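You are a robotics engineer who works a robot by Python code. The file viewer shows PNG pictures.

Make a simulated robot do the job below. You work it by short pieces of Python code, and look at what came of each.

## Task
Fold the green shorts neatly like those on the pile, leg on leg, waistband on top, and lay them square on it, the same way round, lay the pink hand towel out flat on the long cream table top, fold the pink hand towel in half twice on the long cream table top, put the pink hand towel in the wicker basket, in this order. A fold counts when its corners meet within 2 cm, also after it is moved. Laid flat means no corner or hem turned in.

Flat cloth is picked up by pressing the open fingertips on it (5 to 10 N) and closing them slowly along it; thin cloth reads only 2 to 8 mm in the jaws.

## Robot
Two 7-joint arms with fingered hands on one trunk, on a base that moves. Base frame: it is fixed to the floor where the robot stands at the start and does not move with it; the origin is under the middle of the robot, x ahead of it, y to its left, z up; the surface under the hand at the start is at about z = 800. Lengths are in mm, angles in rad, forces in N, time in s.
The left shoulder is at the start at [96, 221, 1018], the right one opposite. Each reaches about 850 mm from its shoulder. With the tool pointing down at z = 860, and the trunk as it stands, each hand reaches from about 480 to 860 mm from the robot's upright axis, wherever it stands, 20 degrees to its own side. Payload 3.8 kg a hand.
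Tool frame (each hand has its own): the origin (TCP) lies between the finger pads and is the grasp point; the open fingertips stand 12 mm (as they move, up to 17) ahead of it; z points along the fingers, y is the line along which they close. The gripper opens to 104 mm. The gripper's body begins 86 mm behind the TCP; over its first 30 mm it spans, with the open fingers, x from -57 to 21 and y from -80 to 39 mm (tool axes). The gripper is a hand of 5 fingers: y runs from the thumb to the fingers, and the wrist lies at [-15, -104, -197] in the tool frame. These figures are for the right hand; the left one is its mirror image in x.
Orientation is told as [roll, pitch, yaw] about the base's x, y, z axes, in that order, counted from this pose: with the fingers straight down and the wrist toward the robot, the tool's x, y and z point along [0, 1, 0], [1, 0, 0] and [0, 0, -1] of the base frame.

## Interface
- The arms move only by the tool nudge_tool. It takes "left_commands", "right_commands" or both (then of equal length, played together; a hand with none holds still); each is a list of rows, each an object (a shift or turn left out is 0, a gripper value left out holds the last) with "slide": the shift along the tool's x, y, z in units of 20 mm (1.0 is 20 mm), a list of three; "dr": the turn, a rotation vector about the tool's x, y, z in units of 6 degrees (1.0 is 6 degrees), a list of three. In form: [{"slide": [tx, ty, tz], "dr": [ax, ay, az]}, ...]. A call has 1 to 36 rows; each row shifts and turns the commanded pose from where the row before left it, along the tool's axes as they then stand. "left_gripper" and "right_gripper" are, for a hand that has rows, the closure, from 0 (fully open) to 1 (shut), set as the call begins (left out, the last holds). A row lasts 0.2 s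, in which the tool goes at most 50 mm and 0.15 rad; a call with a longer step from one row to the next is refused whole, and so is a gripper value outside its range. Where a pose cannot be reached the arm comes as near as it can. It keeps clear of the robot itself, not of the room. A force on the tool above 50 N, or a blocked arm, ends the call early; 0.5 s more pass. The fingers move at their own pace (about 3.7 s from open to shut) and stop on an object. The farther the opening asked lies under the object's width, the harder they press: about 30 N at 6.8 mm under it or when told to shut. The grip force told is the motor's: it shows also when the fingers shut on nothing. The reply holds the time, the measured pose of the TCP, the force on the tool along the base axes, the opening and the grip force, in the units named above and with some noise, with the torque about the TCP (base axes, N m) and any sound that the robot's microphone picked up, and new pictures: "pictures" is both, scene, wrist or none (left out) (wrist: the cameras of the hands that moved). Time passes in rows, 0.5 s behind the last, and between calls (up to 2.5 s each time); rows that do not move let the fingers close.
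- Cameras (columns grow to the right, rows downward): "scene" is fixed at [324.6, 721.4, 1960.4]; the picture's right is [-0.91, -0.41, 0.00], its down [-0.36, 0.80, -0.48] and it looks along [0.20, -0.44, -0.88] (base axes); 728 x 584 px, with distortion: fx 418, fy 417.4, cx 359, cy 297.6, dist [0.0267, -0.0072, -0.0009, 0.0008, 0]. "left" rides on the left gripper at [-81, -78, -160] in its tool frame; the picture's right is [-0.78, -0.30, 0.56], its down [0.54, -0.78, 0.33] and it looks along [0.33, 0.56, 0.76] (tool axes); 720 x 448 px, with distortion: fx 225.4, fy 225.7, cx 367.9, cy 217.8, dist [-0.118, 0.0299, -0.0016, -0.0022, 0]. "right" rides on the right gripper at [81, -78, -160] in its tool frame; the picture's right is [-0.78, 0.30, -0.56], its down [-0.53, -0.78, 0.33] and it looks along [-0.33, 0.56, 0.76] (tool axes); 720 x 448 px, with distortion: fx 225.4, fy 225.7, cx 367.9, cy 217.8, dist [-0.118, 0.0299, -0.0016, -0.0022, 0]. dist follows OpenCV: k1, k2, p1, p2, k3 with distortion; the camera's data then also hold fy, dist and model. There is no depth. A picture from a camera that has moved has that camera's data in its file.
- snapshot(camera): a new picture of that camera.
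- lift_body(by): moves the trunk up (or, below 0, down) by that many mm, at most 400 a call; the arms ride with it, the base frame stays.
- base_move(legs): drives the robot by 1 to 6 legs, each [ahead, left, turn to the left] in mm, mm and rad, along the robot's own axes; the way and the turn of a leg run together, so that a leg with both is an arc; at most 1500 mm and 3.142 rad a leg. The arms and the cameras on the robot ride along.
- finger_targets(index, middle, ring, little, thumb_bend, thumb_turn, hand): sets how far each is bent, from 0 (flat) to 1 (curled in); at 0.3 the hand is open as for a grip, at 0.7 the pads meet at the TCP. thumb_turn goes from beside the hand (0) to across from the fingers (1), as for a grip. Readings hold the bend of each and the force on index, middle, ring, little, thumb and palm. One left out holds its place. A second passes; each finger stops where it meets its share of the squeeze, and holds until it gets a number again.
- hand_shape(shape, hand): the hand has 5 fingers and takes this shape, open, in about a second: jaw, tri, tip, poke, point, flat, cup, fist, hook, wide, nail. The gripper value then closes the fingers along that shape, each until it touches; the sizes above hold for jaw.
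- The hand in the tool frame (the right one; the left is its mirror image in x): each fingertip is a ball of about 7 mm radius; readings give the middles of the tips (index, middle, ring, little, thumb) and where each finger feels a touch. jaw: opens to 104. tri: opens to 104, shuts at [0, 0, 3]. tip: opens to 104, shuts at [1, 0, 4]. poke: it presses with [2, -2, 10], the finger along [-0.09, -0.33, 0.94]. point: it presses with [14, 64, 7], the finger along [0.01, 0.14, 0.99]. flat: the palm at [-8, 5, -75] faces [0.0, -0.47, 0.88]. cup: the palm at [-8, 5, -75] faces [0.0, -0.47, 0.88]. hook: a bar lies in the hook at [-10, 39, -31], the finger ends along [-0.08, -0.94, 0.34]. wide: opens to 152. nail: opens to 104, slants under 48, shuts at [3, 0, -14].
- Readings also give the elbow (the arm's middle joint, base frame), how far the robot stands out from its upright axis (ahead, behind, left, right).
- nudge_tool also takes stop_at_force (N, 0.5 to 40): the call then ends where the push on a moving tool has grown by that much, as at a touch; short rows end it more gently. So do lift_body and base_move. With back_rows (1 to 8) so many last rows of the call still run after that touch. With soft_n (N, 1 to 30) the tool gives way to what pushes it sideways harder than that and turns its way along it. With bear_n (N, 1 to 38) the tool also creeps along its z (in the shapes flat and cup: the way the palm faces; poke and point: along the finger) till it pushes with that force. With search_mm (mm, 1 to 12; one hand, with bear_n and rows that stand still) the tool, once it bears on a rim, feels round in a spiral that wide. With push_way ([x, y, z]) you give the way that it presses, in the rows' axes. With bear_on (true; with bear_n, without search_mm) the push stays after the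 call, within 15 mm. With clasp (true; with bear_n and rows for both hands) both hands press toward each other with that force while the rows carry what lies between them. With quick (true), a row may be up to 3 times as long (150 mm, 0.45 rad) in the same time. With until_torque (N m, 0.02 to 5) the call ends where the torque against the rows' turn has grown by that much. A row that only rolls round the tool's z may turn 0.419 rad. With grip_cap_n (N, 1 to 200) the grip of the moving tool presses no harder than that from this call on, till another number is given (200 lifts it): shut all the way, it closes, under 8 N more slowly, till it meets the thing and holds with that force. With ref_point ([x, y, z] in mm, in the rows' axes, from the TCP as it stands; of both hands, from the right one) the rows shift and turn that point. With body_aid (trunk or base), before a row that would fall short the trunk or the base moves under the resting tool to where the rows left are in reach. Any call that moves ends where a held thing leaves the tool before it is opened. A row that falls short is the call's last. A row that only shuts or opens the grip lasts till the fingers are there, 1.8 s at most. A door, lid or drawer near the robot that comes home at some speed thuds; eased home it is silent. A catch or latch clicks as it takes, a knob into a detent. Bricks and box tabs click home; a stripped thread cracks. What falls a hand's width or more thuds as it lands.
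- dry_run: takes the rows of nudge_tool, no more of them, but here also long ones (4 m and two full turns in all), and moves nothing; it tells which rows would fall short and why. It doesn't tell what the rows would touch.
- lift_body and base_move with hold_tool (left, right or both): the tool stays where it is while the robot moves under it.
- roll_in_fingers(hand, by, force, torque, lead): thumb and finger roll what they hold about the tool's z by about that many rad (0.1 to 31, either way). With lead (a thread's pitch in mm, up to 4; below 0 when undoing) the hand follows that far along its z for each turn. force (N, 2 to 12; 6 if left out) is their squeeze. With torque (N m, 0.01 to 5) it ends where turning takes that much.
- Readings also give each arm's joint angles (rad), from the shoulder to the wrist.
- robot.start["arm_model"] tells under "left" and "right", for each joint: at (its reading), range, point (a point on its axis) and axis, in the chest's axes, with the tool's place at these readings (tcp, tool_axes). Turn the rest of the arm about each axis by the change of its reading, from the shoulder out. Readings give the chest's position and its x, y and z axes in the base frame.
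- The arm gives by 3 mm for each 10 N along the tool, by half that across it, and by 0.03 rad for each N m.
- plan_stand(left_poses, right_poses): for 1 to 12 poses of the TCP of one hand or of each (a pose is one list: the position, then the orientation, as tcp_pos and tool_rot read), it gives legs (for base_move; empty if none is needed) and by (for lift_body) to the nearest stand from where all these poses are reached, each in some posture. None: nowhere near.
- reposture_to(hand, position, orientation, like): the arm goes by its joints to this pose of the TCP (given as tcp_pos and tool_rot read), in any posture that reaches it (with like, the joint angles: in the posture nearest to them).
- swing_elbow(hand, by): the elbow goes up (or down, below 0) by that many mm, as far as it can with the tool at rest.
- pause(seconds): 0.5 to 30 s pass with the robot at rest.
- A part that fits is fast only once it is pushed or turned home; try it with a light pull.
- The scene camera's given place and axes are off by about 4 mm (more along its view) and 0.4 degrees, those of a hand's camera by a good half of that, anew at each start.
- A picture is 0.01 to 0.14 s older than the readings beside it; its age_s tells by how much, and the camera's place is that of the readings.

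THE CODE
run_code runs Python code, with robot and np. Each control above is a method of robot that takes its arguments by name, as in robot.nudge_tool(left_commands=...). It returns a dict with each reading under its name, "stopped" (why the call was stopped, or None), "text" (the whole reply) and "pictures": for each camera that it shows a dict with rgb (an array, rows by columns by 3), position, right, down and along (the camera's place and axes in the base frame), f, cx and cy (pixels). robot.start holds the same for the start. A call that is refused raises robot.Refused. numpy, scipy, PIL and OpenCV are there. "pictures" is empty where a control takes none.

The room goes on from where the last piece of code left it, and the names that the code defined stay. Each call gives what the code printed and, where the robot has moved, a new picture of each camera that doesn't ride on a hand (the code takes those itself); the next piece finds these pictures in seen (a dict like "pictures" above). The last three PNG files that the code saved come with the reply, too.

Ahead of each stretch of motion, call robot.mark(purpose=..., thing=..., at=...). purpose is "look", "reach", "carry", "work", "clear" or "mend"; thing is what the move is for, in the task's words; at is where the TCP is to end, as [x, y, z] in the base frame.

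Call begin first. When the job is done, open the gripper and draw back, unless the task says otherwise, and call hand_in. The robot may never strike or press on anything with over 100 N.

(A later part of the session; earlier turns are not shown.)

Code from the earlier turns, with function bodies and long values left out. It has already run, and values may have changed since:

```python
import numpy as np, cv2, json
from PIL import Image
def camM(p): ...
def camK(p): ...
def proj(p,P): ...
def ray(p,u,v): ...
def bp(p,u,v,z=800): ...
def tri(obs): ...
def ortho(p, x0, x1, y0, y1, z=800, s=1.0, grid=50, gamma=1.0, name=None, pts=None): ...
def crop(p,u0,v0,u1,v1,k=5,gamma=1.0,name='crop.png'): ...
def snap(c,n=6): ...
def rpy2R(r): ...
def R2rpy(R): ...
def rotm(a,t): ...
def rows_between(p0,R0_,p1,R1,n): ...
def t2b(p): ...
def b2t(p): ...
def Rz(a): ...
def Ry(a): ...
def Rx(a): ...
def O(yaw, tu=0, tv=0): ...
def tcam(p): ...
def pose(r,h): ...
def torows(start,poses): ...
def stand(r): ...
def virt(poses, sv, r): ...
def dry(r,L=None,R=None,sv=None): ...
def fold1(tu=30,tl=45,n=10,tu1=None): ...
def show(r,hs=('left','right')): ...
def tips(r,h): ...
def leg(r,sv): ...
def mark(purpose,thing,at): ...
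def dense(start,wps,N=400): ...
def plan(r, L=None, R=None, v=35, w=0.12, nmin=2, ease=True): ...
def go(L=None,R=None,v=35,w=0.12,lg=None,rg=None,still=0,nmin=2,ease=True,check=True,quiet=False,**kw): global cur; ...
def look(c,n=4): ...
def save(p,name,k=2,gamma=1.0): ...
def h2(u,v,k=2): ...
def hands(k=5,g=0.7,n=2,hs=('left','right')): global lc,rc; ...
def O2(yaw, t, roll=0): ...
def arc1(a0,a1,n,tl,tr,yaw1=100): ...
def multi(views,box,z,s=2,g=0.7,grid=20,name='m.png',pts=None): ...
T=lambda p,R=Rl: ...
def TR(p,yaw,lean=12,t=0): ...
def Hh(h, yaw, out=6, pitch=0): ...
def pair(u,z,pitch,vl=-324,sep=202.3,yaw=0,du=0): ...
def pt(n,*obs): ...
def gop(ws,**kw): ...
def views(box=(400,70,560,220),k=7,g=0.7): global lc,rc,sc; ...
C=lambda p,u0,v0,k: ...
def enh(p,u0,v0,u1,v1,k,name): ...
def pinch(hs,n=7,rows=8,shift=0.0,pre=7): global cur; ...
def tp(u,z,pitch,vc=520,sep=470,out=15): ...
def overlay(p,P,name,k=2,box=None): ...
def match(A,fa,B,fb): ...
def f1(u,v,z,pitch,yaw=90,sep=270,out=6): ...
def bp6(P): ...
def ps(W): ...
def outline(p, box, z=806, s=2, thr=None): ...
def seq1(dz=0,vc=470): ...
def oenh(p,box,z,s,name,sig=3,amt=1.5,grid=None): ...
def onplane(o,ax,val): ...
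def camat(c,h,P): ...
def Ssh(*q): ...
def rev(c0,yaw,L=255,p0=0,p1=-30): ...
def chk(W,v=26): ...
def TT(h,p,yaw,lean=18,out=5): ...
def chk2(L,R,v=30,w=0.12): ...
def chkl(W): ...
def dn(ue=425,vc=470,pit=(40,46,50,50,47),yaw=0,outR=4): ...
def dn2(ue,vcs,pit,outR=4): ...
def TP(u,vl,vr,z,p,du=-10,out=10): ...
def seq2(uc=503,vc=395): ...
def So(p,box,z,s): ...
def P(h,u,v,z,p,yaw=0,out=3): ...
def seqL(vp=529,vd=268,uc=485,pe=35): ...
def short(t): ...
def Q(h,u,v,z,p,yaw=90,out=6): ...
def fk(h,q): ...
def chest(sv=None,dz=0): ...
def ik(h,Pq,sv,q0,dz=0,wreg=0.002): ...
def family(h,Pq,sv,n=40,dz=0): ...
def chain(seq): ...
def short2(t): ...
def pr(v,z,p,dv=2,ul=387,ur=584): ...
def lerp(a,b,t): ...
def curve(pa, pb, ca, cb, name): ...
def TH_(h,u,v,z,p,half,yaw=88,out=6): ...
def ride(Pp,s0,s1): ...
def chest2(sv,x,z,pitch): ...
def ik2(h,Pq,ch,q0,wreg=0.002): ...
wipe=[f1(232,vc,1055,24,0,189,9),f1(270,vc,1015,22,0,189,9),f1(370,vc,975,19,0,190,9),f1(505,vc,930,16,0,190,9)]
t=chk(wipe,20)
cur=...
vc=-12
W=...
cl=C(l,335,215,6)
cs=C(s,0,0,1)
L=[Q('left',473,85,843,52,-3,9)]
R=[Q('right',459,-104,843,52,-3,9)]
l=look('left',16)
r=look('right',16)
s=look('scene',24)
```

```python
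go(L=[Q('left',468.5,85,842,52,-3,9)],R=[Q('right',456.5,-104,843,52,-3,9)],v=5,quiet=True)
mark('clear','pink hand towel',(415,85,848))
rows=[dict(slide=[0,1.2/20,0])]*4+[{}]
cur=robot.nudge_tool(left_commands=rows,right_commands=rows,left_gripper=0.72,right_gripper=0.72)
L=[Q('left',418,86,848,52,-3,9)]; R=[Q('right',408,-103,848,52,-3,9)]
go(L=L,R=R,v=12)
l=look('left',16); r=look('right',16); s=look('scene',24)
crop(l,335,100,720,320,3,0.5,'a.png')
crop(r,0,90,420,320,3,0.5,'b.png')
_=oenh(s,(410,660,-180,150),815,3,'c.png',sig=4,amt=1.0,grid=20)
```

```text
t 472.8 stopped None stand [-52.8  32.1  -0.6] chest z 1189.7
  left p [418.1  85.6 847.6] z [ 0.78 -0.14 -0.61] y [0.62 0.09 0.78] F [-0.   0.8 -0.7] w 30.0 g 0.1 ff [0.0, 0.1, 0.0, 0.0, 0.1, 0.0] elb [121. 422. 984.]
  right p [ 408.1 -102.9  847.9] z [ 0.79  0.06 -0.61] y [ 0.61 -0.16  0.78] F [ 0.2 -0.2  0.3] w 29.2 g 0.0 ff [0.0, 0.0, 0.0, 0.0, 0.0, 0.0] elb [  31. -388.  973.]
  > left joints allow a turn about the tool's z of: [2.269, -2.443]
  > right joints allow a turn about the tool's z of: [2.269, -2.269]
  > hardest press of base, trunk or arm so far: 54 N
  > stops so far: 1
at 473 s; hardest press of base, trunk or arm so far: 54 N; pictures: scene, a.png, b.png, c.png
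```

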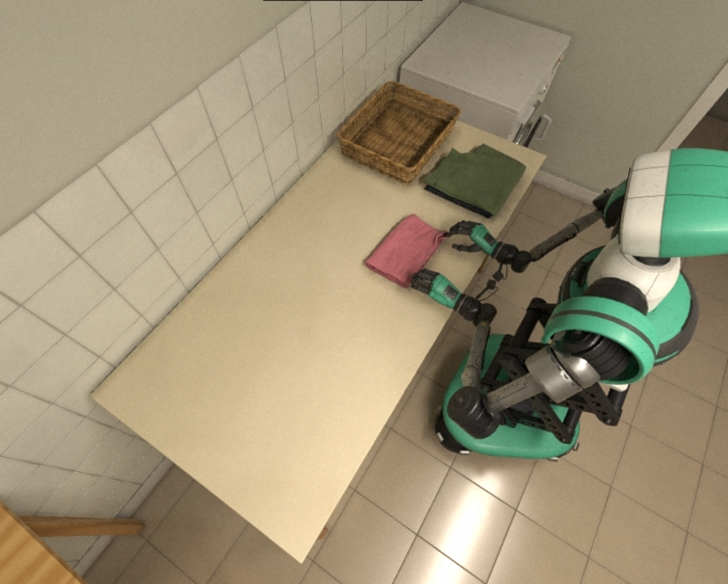

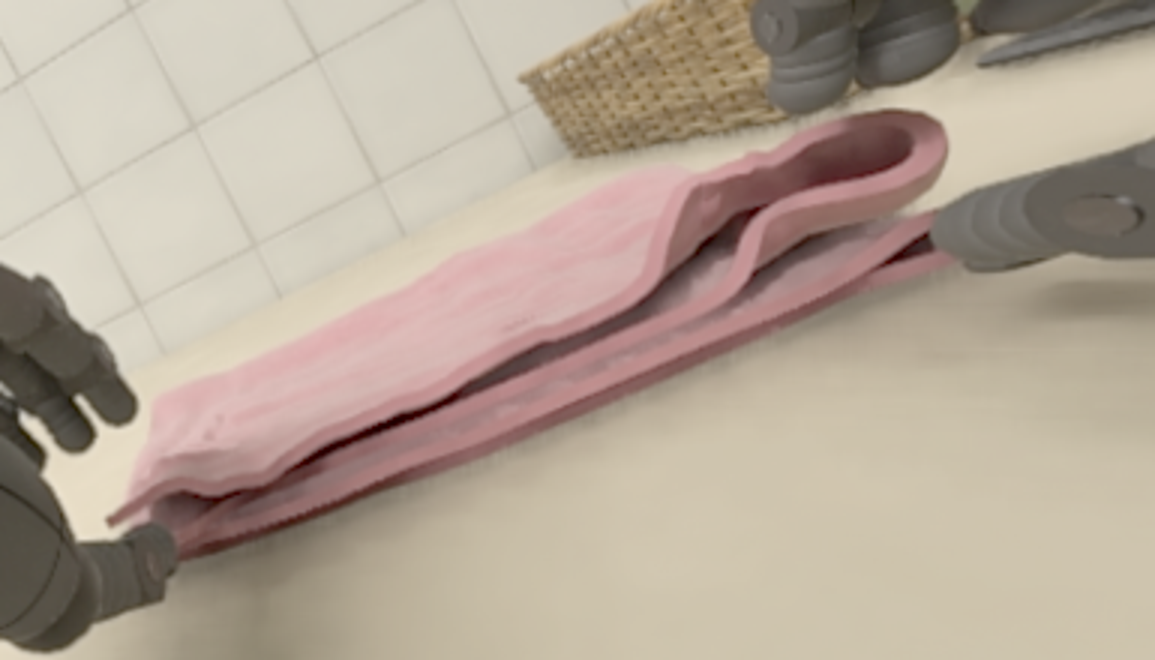

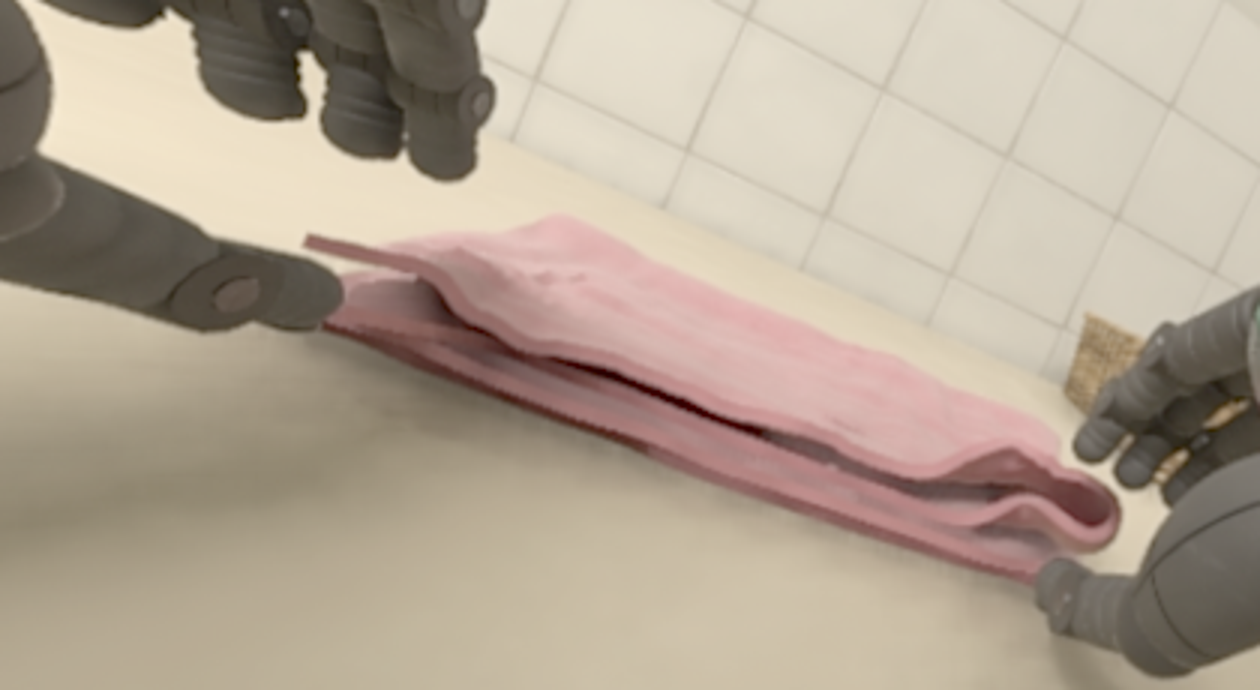

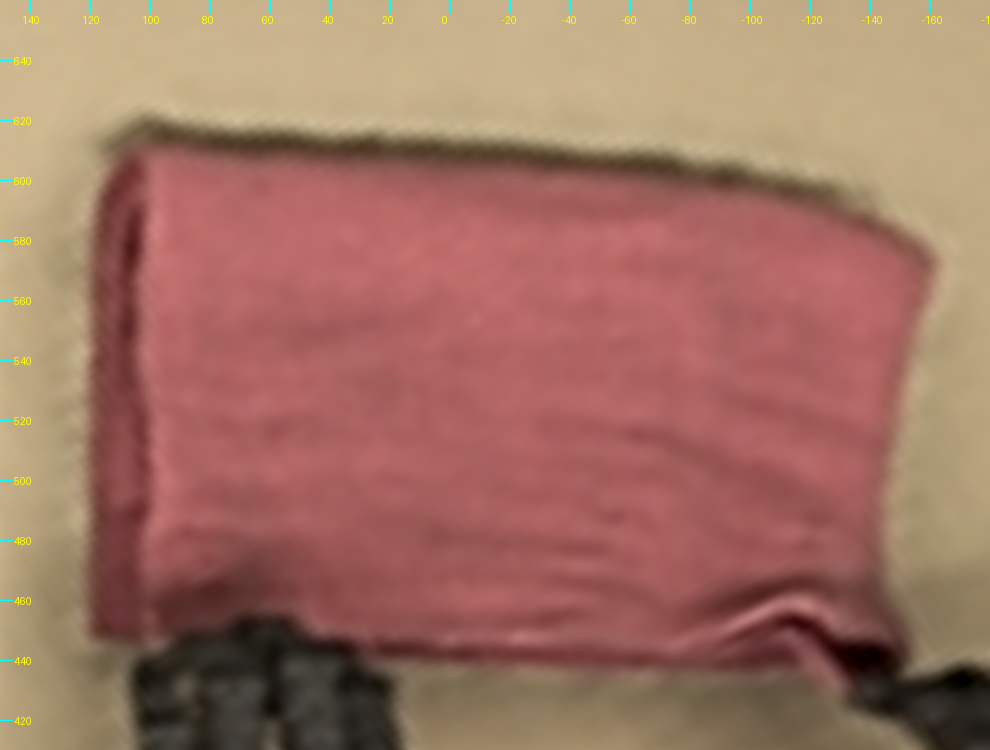

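```python
cl=C(l,335,100,3); cr=C(r,0,90,3)
pt('D',cl(108,522),cr(305,240))
crop(s,375,255,430,300,18,0.6,'a.png')
crop(r,80,140,200,230,9,0.45,'b.png')
crop(l,355,235,445,305,11,0.45,'c.png')
for v in (105,110,115): print(v,onplane(cl(108,522),1,v),onplane(cr(305,240),1,v))
```

```text
D [446.4 105.5 826.2] [1.1 1.1]
105 [444.6 105.  825.6] [445.9 105.  827.6]
110 [457.1 110.  821.4] [454.3 110.  824.8]
115 [469.6 115.  817.2] [462.6 115.  822.1]
at 473 s; hardest press of base, trunk or arm so far: 54 N; pictures: a.png, b.png, c.png
```

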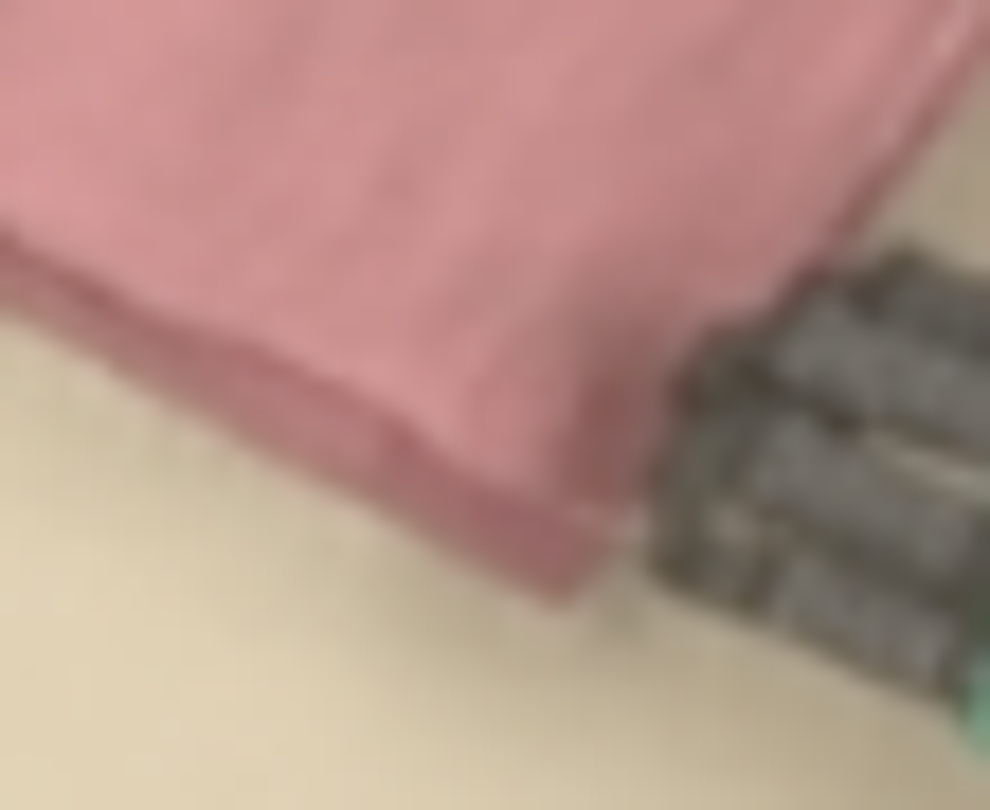

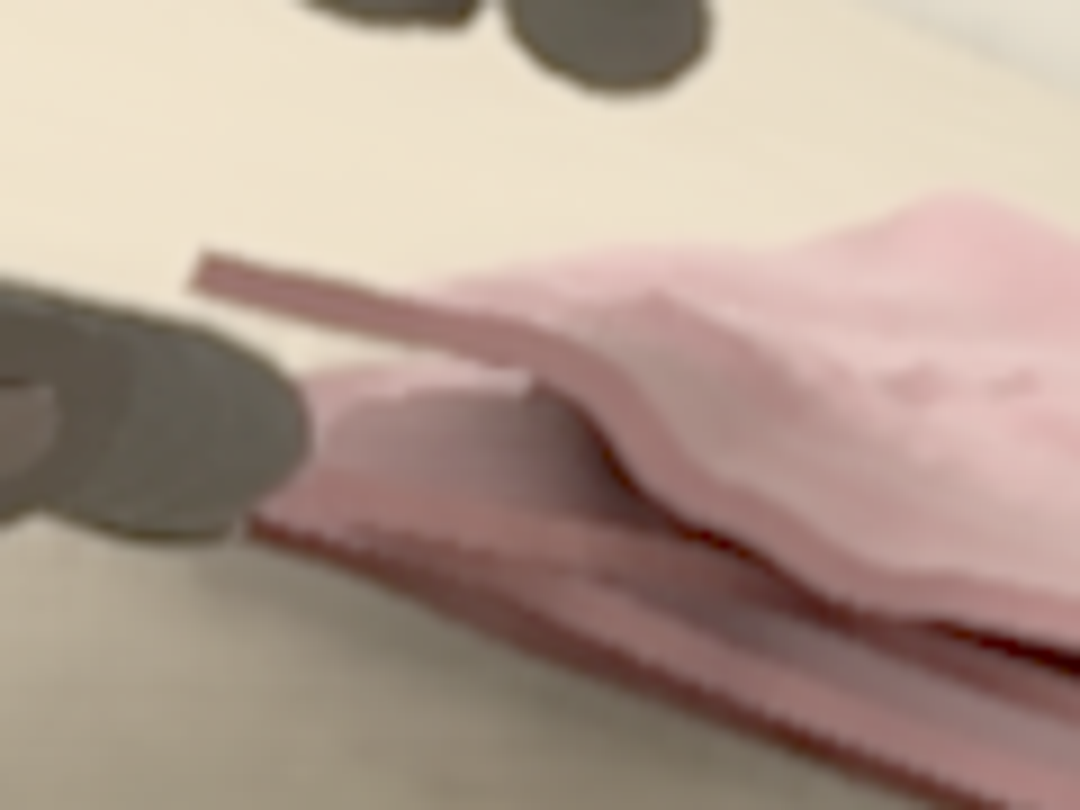

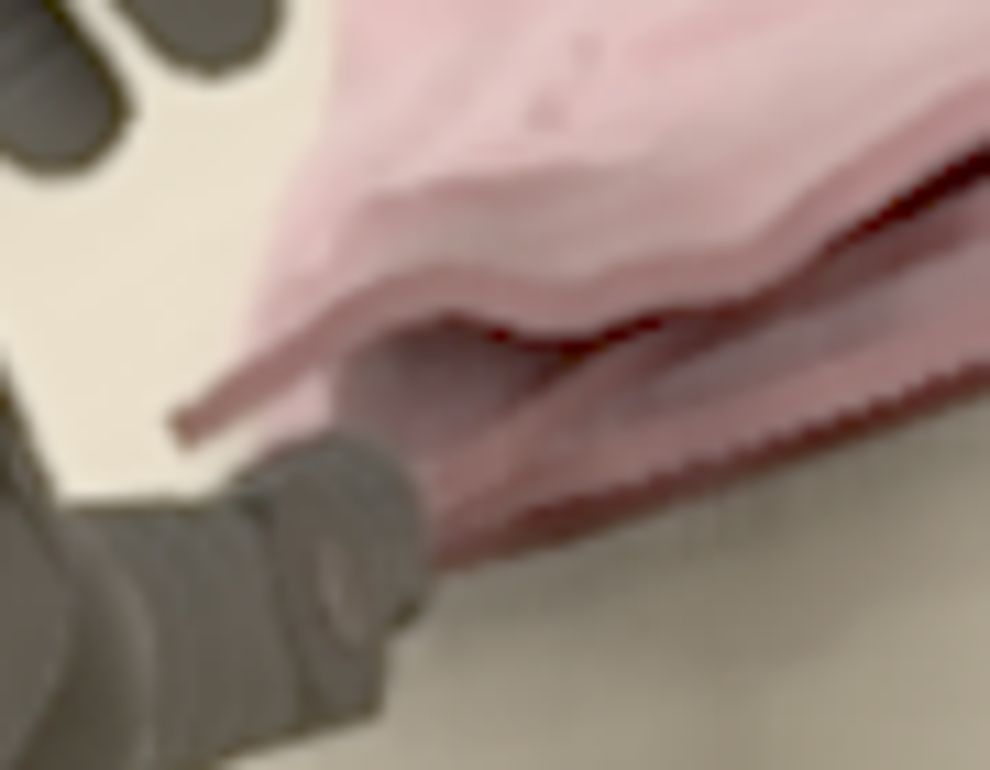

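```python
L=[Q('left',424,85,864,32,-3,7),Q('left',435,84,858,4,-3,5),Q('left',436,84,834,0,-3,5)]
R=[Q('right',415,-107,868,32,-3,7),Q('right',428,-111,864,4,-3,5),Q('right',429,-111,834,0,-3,5)]
t=chk2(L,R,14,0.11); print(t)
if 'short' not in t:
    mark('work','pink hand towel',(436,84,824))
    go(L=L,R=R,v=14,w=0.11,quiet=True)
    cur=robot.nudge_tool(left_commands=[{}]*6,right_commands=[{}]*6,bear_n=6)
    show(cur)
    for h in ('left','right'): print(h,tips(cur,h).round(0).tolist())
    pl_,pr_=pose(cur,'left')[0],pose(cur,'right')[0]
    go(L=[Q('left',pl_[0],84,845,0,-3,5),Q('left',450,82,856,0,-3,6)],R=[Q('right',pr_[0],-111,848,0,-3,5),Q('right',444,-108,858,0,-3,6)],v=12,quiet=True)
    l=look('left',12); r=look('right',12); s=look('scene',16)
    crop(l,335,100,720,360,3,0.5,'a.png')
    crop(r,0,90,420,360,3,0.5,'b.png')
    _=oenh(s,(410,660,-180,150),815,3,'c.png',sig=4,amt=1.0,grid=20)
```

```text
12 every row is in reach
t 477.2 stopped None stand [-52.8  32.1  -0.6] chest z 1188.8
  left p [436.2  83.4 824.4] z [ 0.   -0.08 -1.  ] y [ 1.   -0.04  0.01] F [0.7 1.1 3.7] w 28.9 g 0.0 ff [0.0, 0.0, 0.0, 0.0, 0.0, 0.1] elb [ 185.  414. 1032.]
  right p [ 429.2 -110.8  825.9] z [ 0.01  0.09 -1.  ] y [ 1.   -0.06  0.01] F [ 0.1 -0.4  3.5] w 29.2 g 0.0 ff [0.0, 0.0, 0.0, 0.0, 0.0, 0.0] elb [ 111. -389. 1008.]
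  > left_mean force: [0.44, 0.35, 1.41]
  > right_mean force: [-0.04, 0.0, 1.73]
  > left joints allow a turn about the tool's z of: [3.665, -2.094]
  > right joints allow a turn about the tool's z of: [1.047, -3.84]
  > hardest press of base, trunk or arm so far: 54 N
  > stops so far: 1
left [[457.0, 76.0, 822.0], [457.0, 94.0, 820.0], [459.0, 111.0, 823.0], [462.0, 126.0, 833.0], [414.0, 84.0, 821.0]]
right [[450.0, -105.0, 822.0], [450.0, -122.0, 821.0], [450.0, -139.0, 823.0], [450.0, -154.0, 834.0], [407.0, -109.0, 823.0]]
at 479 s; hardest press of base, trunk or arm so far: 54 N; pictures: scene, a.png, b.png, c.png
```

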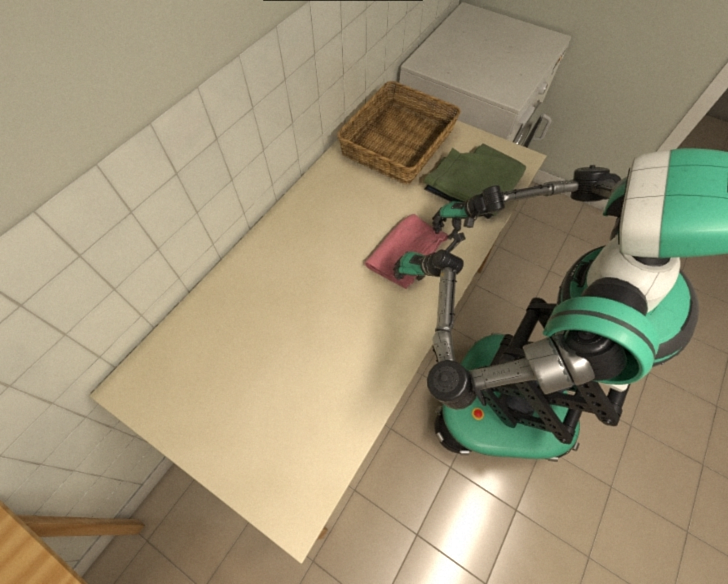

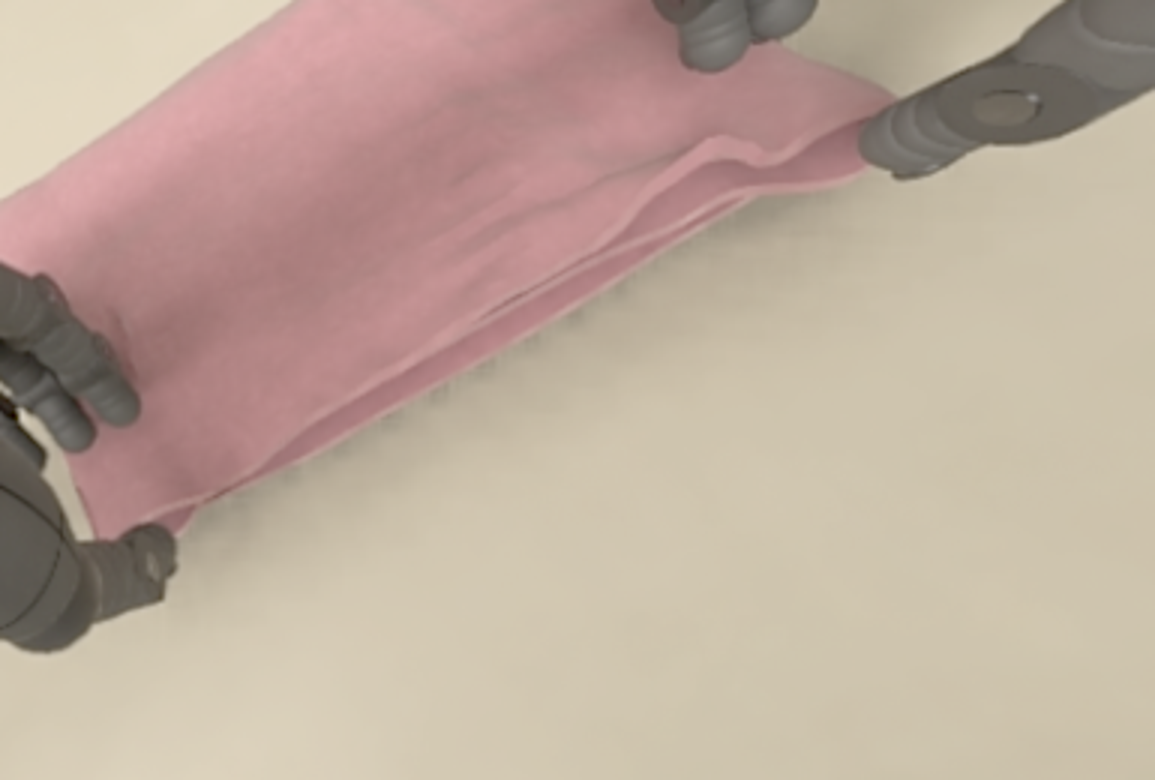

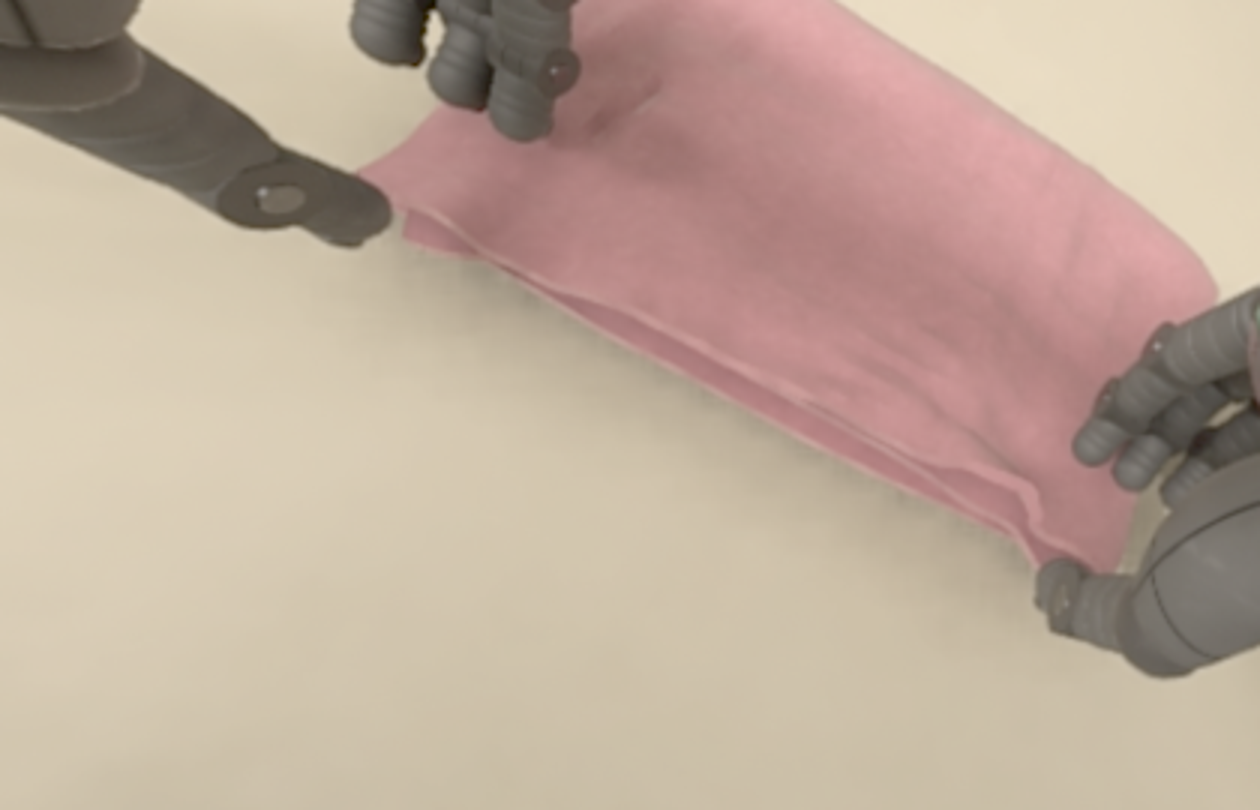

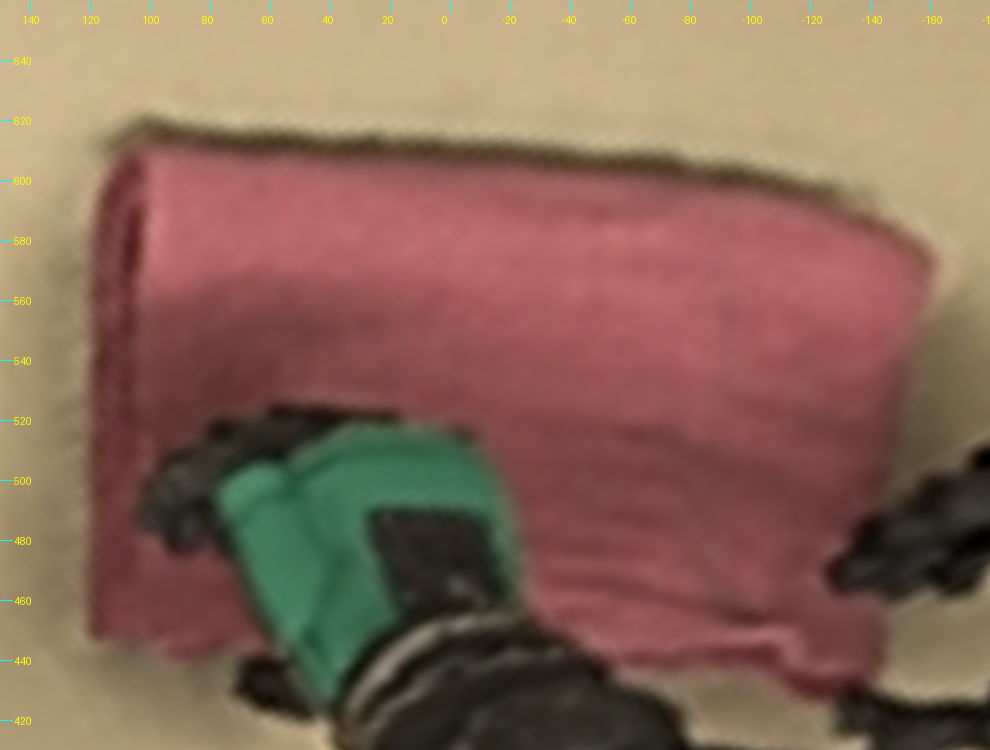

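```python
a=ortho(r,410,520,-170,140,z=815,s=4,grid=20,gamma=0.6); b=ortho(l,410,520,-170,140,z=815,s=4,grid=20,gamma=0.6)
Image.fromarray(np.vstack([a,b])).save('a.png')
crop(r,95,120,185,195,12,0.5,'b.png'); crop(s,378,258,428,298,20,0.6,'c.png')
print(l['position'].round(0),r['position'].round(0))
```

```text
[ 369.   24. 1020.] [ 370.  -40. 1023.]
at 479 s; hardest press of base, trunk or arm so far: 54 N; pictures: a.png, b.png, c.png
```

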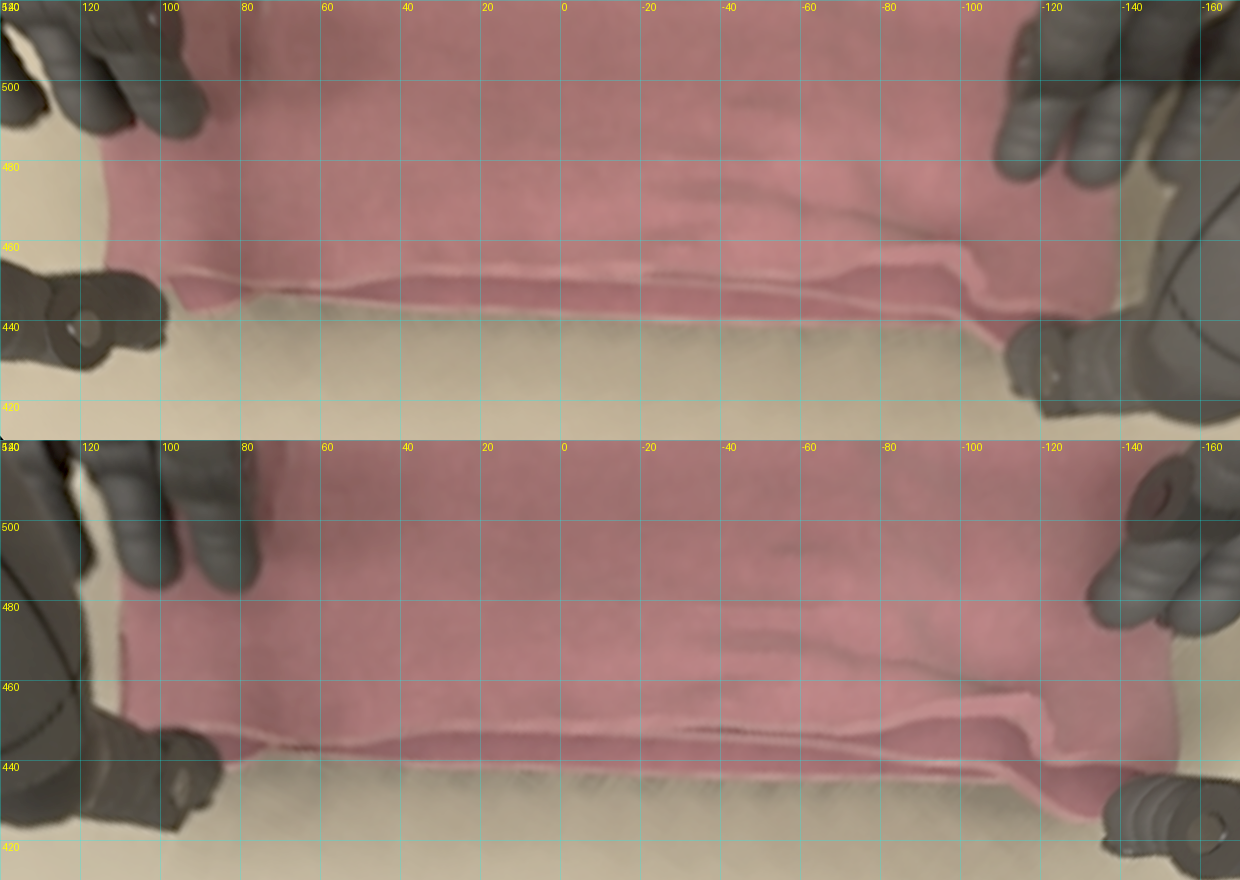

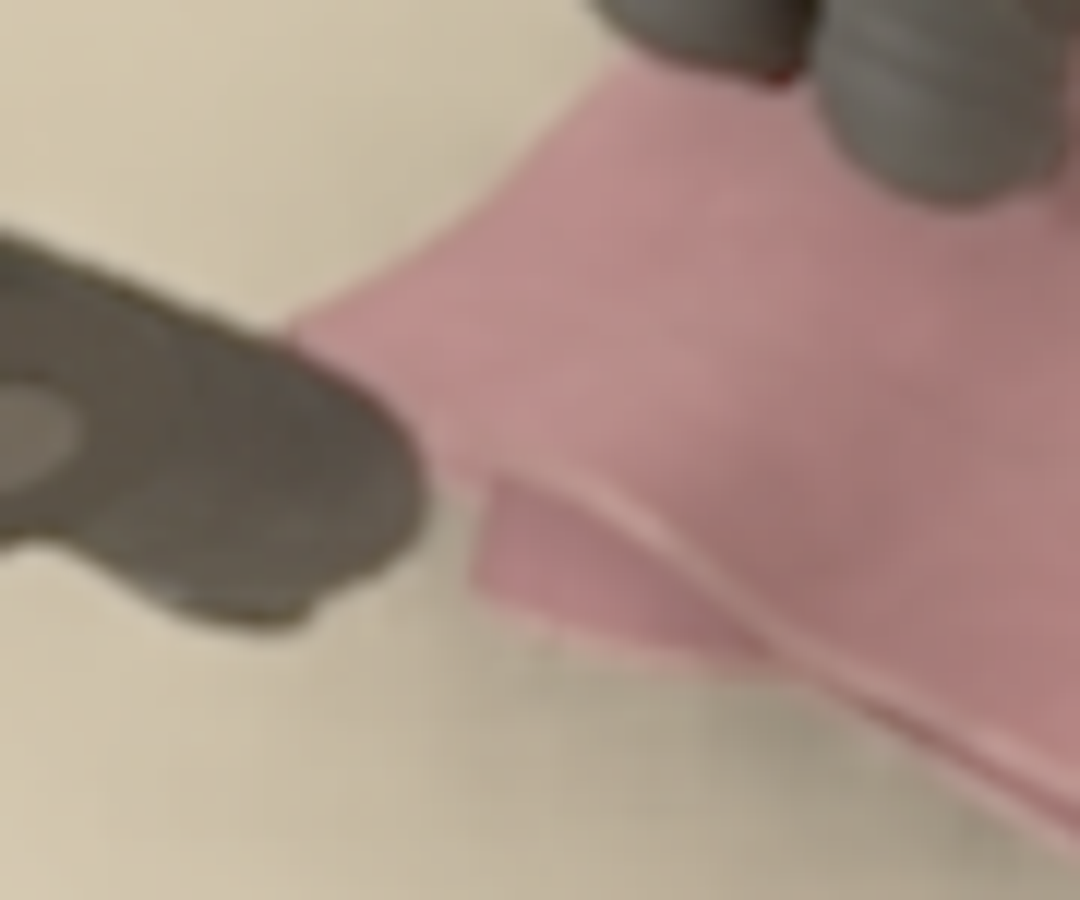

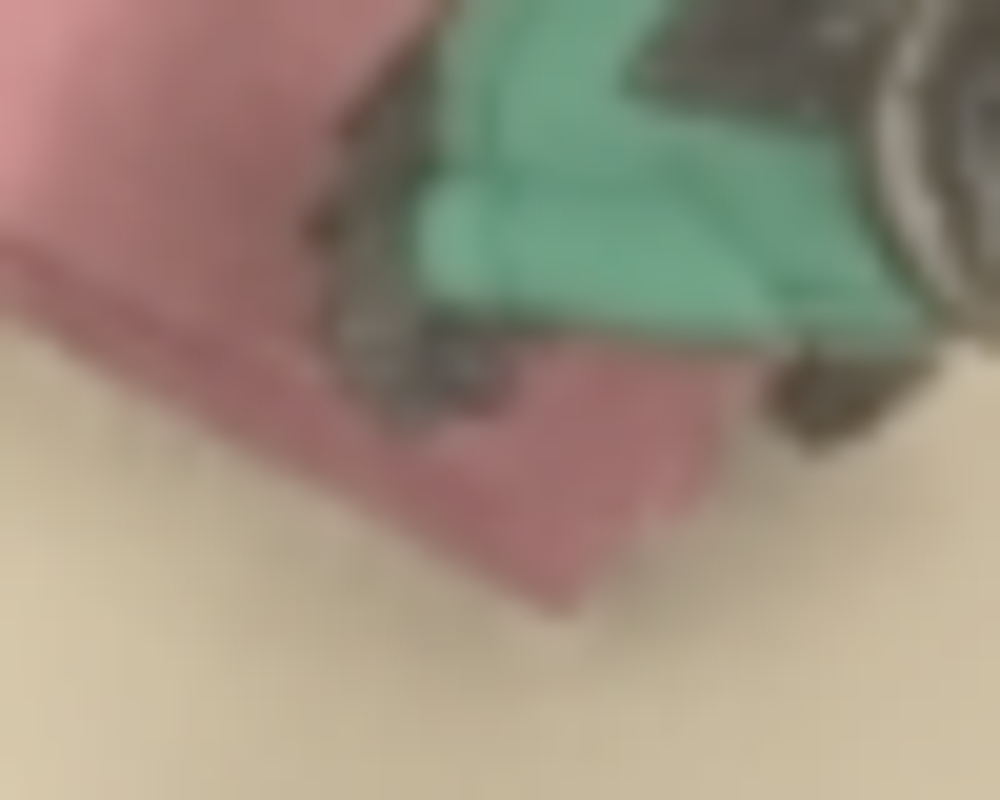

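```python
mark('reach','pink hand towel',(440,82,826))
L=[Q('left',440,88,850,0,-3,6)]; R=[Q('right',434,-106,852,0,-3,6)]
go(L=L,R=R,v=5,lg=0.48,rg=0.48,quiet=True)
l=look('left',16); r=look('right',16); s=look('scene',24)
a=ortho(r,415,500,40,140,z=815,s=7,grid=10,gamma=0.6); b=ortho(l,415,500,40,140,z=815,s=7,grid=10,gamma=0.6)
Image.fromarray(np.hstack([a,b])).save('a.png')
crop(r,70,110,180,200,10,0.5,'b.png'); crop(l,335,235,425,305,12,0.5,'c.png')
print(l['position'].round(0),r['position'].round(0))
```

```text
[ 358.   32. 1017.] [ 358.  -40. 1019.]
at 481 s; hardest press of base, trunk or arm so far: 54 N; pictures: scene, a.png, b.png, c.png
```

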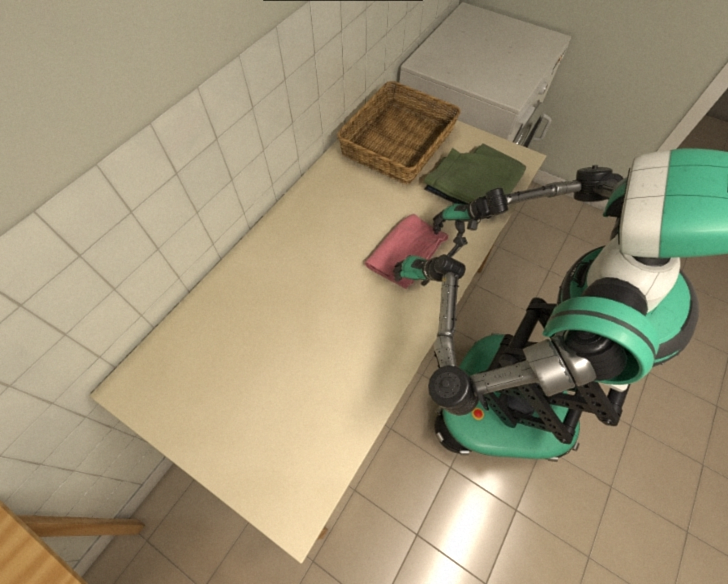

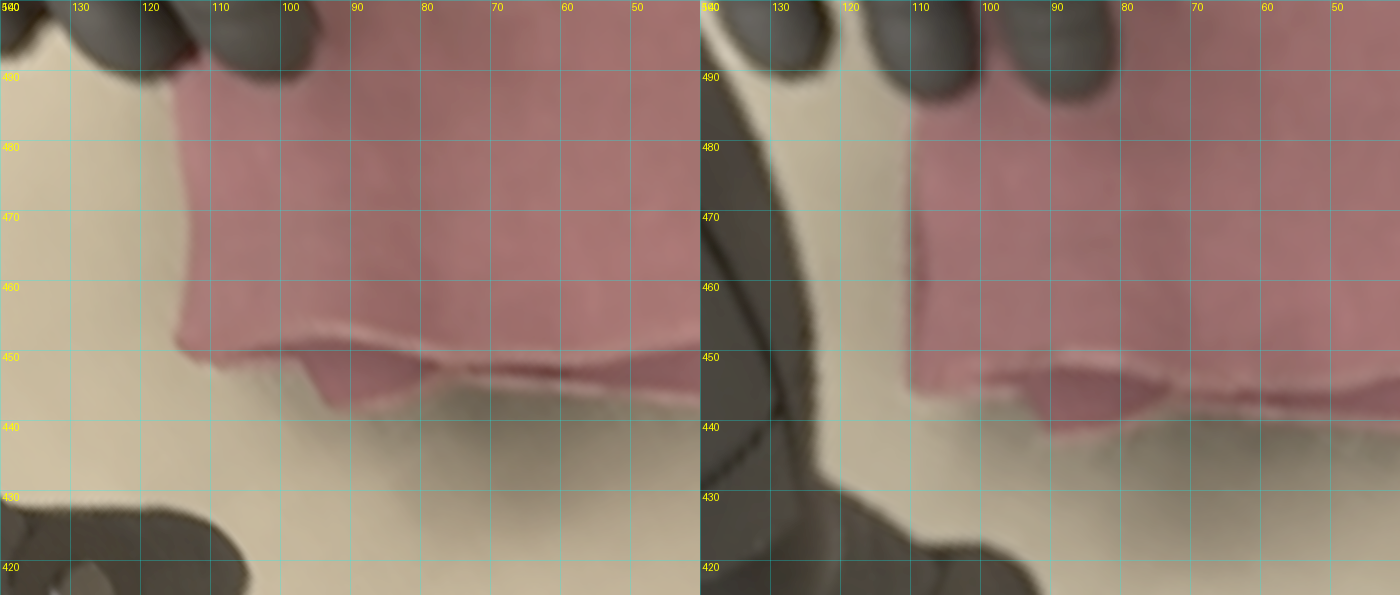

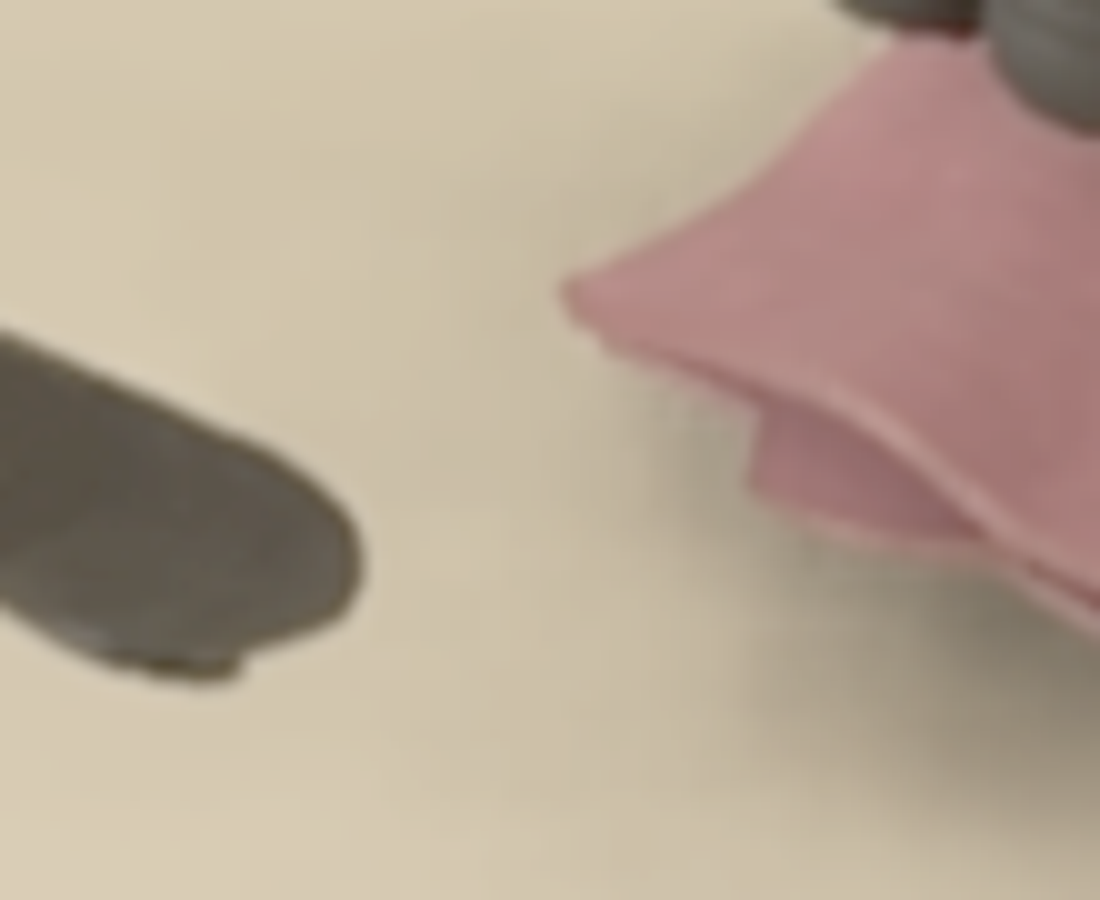

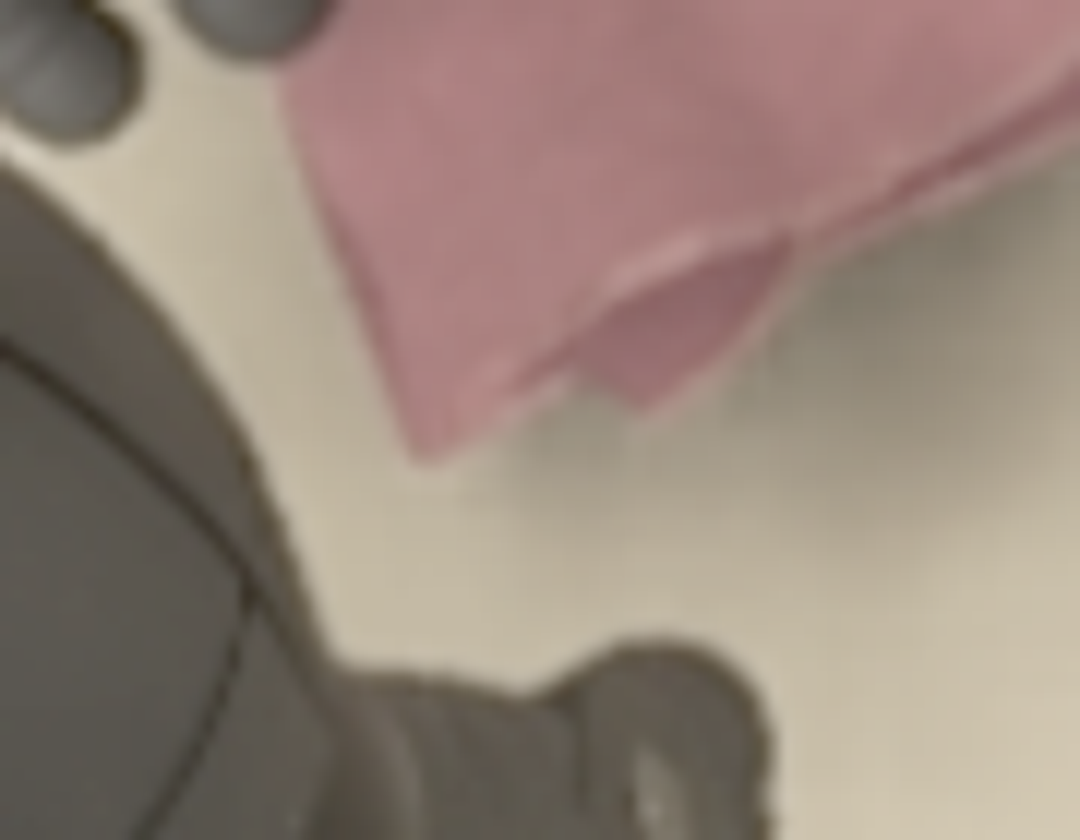

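```python
print(cur['left_fingertips'],cur['right_fingertips'])
half=-cur['left_fingertips'][4][1]
L=[TH_('left',415,88,838,12,half,-3,4),TH_('left',430,88,826,24,half,-3,3)]
R=[Q('right',432,-124,846,-4,-3,2),Q('right',431,-131,830,-6,-3,0)]
print(chk2(L,R,10,0.1))
mark('mend','pink hand towel',(470,88,828))
go(L=L,R=R,v=10,w=0.1,quiet=True)
cur=robot.nudge_tool(right_commands=[{}]*6,bear_n=5,bear_on=True)
show(cur)
for h in ('left','right'): print(h,tips(cur,h).round(1).tolist())
l=look('left',12); r=look('right',12)
crop(l,345,235,455,335,10,0.5,'c.png'); crop(r,0,110,200,260,6,0.5,'b.png')
print(proj(l,tips(cur,'left')[4]),proj(r,tips(cur,'left')[4]), proj(l,np.array([439,91,813.])))
crop(r,250,190,450,340,5,0.5,'a.png')
```

```text
[[-6.1, 33.9, 4.2], [11.4, 34.5, 4.0], [27.5, 35.0, 0.3], [43.2, 37.1, -12.0], [0.0, -33.8, 3.6]] [[5.9, 34.0, 4.4], [-11.0, 33.9, 3.9], [-28.1, 34.1, -1.0], [-42.2, 35.9, -12.2], [-0.5, -34.5, 3.4]]
7 every row is in reach
t 484.1 stopped None stand [-52.8  32.1  -0.6] chest z 1188.3
  left p [459.6  87.2 842.1] z [ 0.4  -0.06 -0.91] y [ 0.91 -0.03  0.4 ] F [ 0.1  0.7 -0.4] w 52.6 g 0.1 ff [0.0, 0.0, 0.0, 0.1, 0.0, 0.1] elb [ 165.  421. 1017.]
  right p [ 431.  -130.9  828. ] z [-0.09  0.   -1.  ] y [ 0.99 -0.05 -0.09] F [-0.1  0.2  4.4] w 53.8 g 0.0 ff [0.0, 0.0, 0.0, 0.1, 0.1, 0.1] elb [ 124. -385. 1013.]
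  > left_mean force: [0.18, 0.76, -0.23]
  > right_mean force: [-0.09, 0.44, 3.14]
  > right_still pressing with: 5
  > right joints allow a turn about the tool's z of: [2.094, -3.665]
  > hardest press of base, trunk or arm so far: 54 N
  > stops so far: 1
left [[492.0, 79.8, 852.2], [493.4, 97.2, 851.8], [493.2, 113.5, 854.7], [491.1, 129.9, 866.0], [430.1, 88.0, 825.2]]
right [[464.7, -126.7, 820.5], [463.8, -143.6, 821.0], [463.5, -160.7, 825.9], [465.6, -174.9, 836.9], [396.3, -129.6, 827.7]]
[387.75882126 295.06400215] [48.2670965  88.20386326] [391.00028817 294.67380039]
at 484 s; hardest press of base, trunk or arm so far: 54 N; pictures: scene, c.png, b.png, a.png
```

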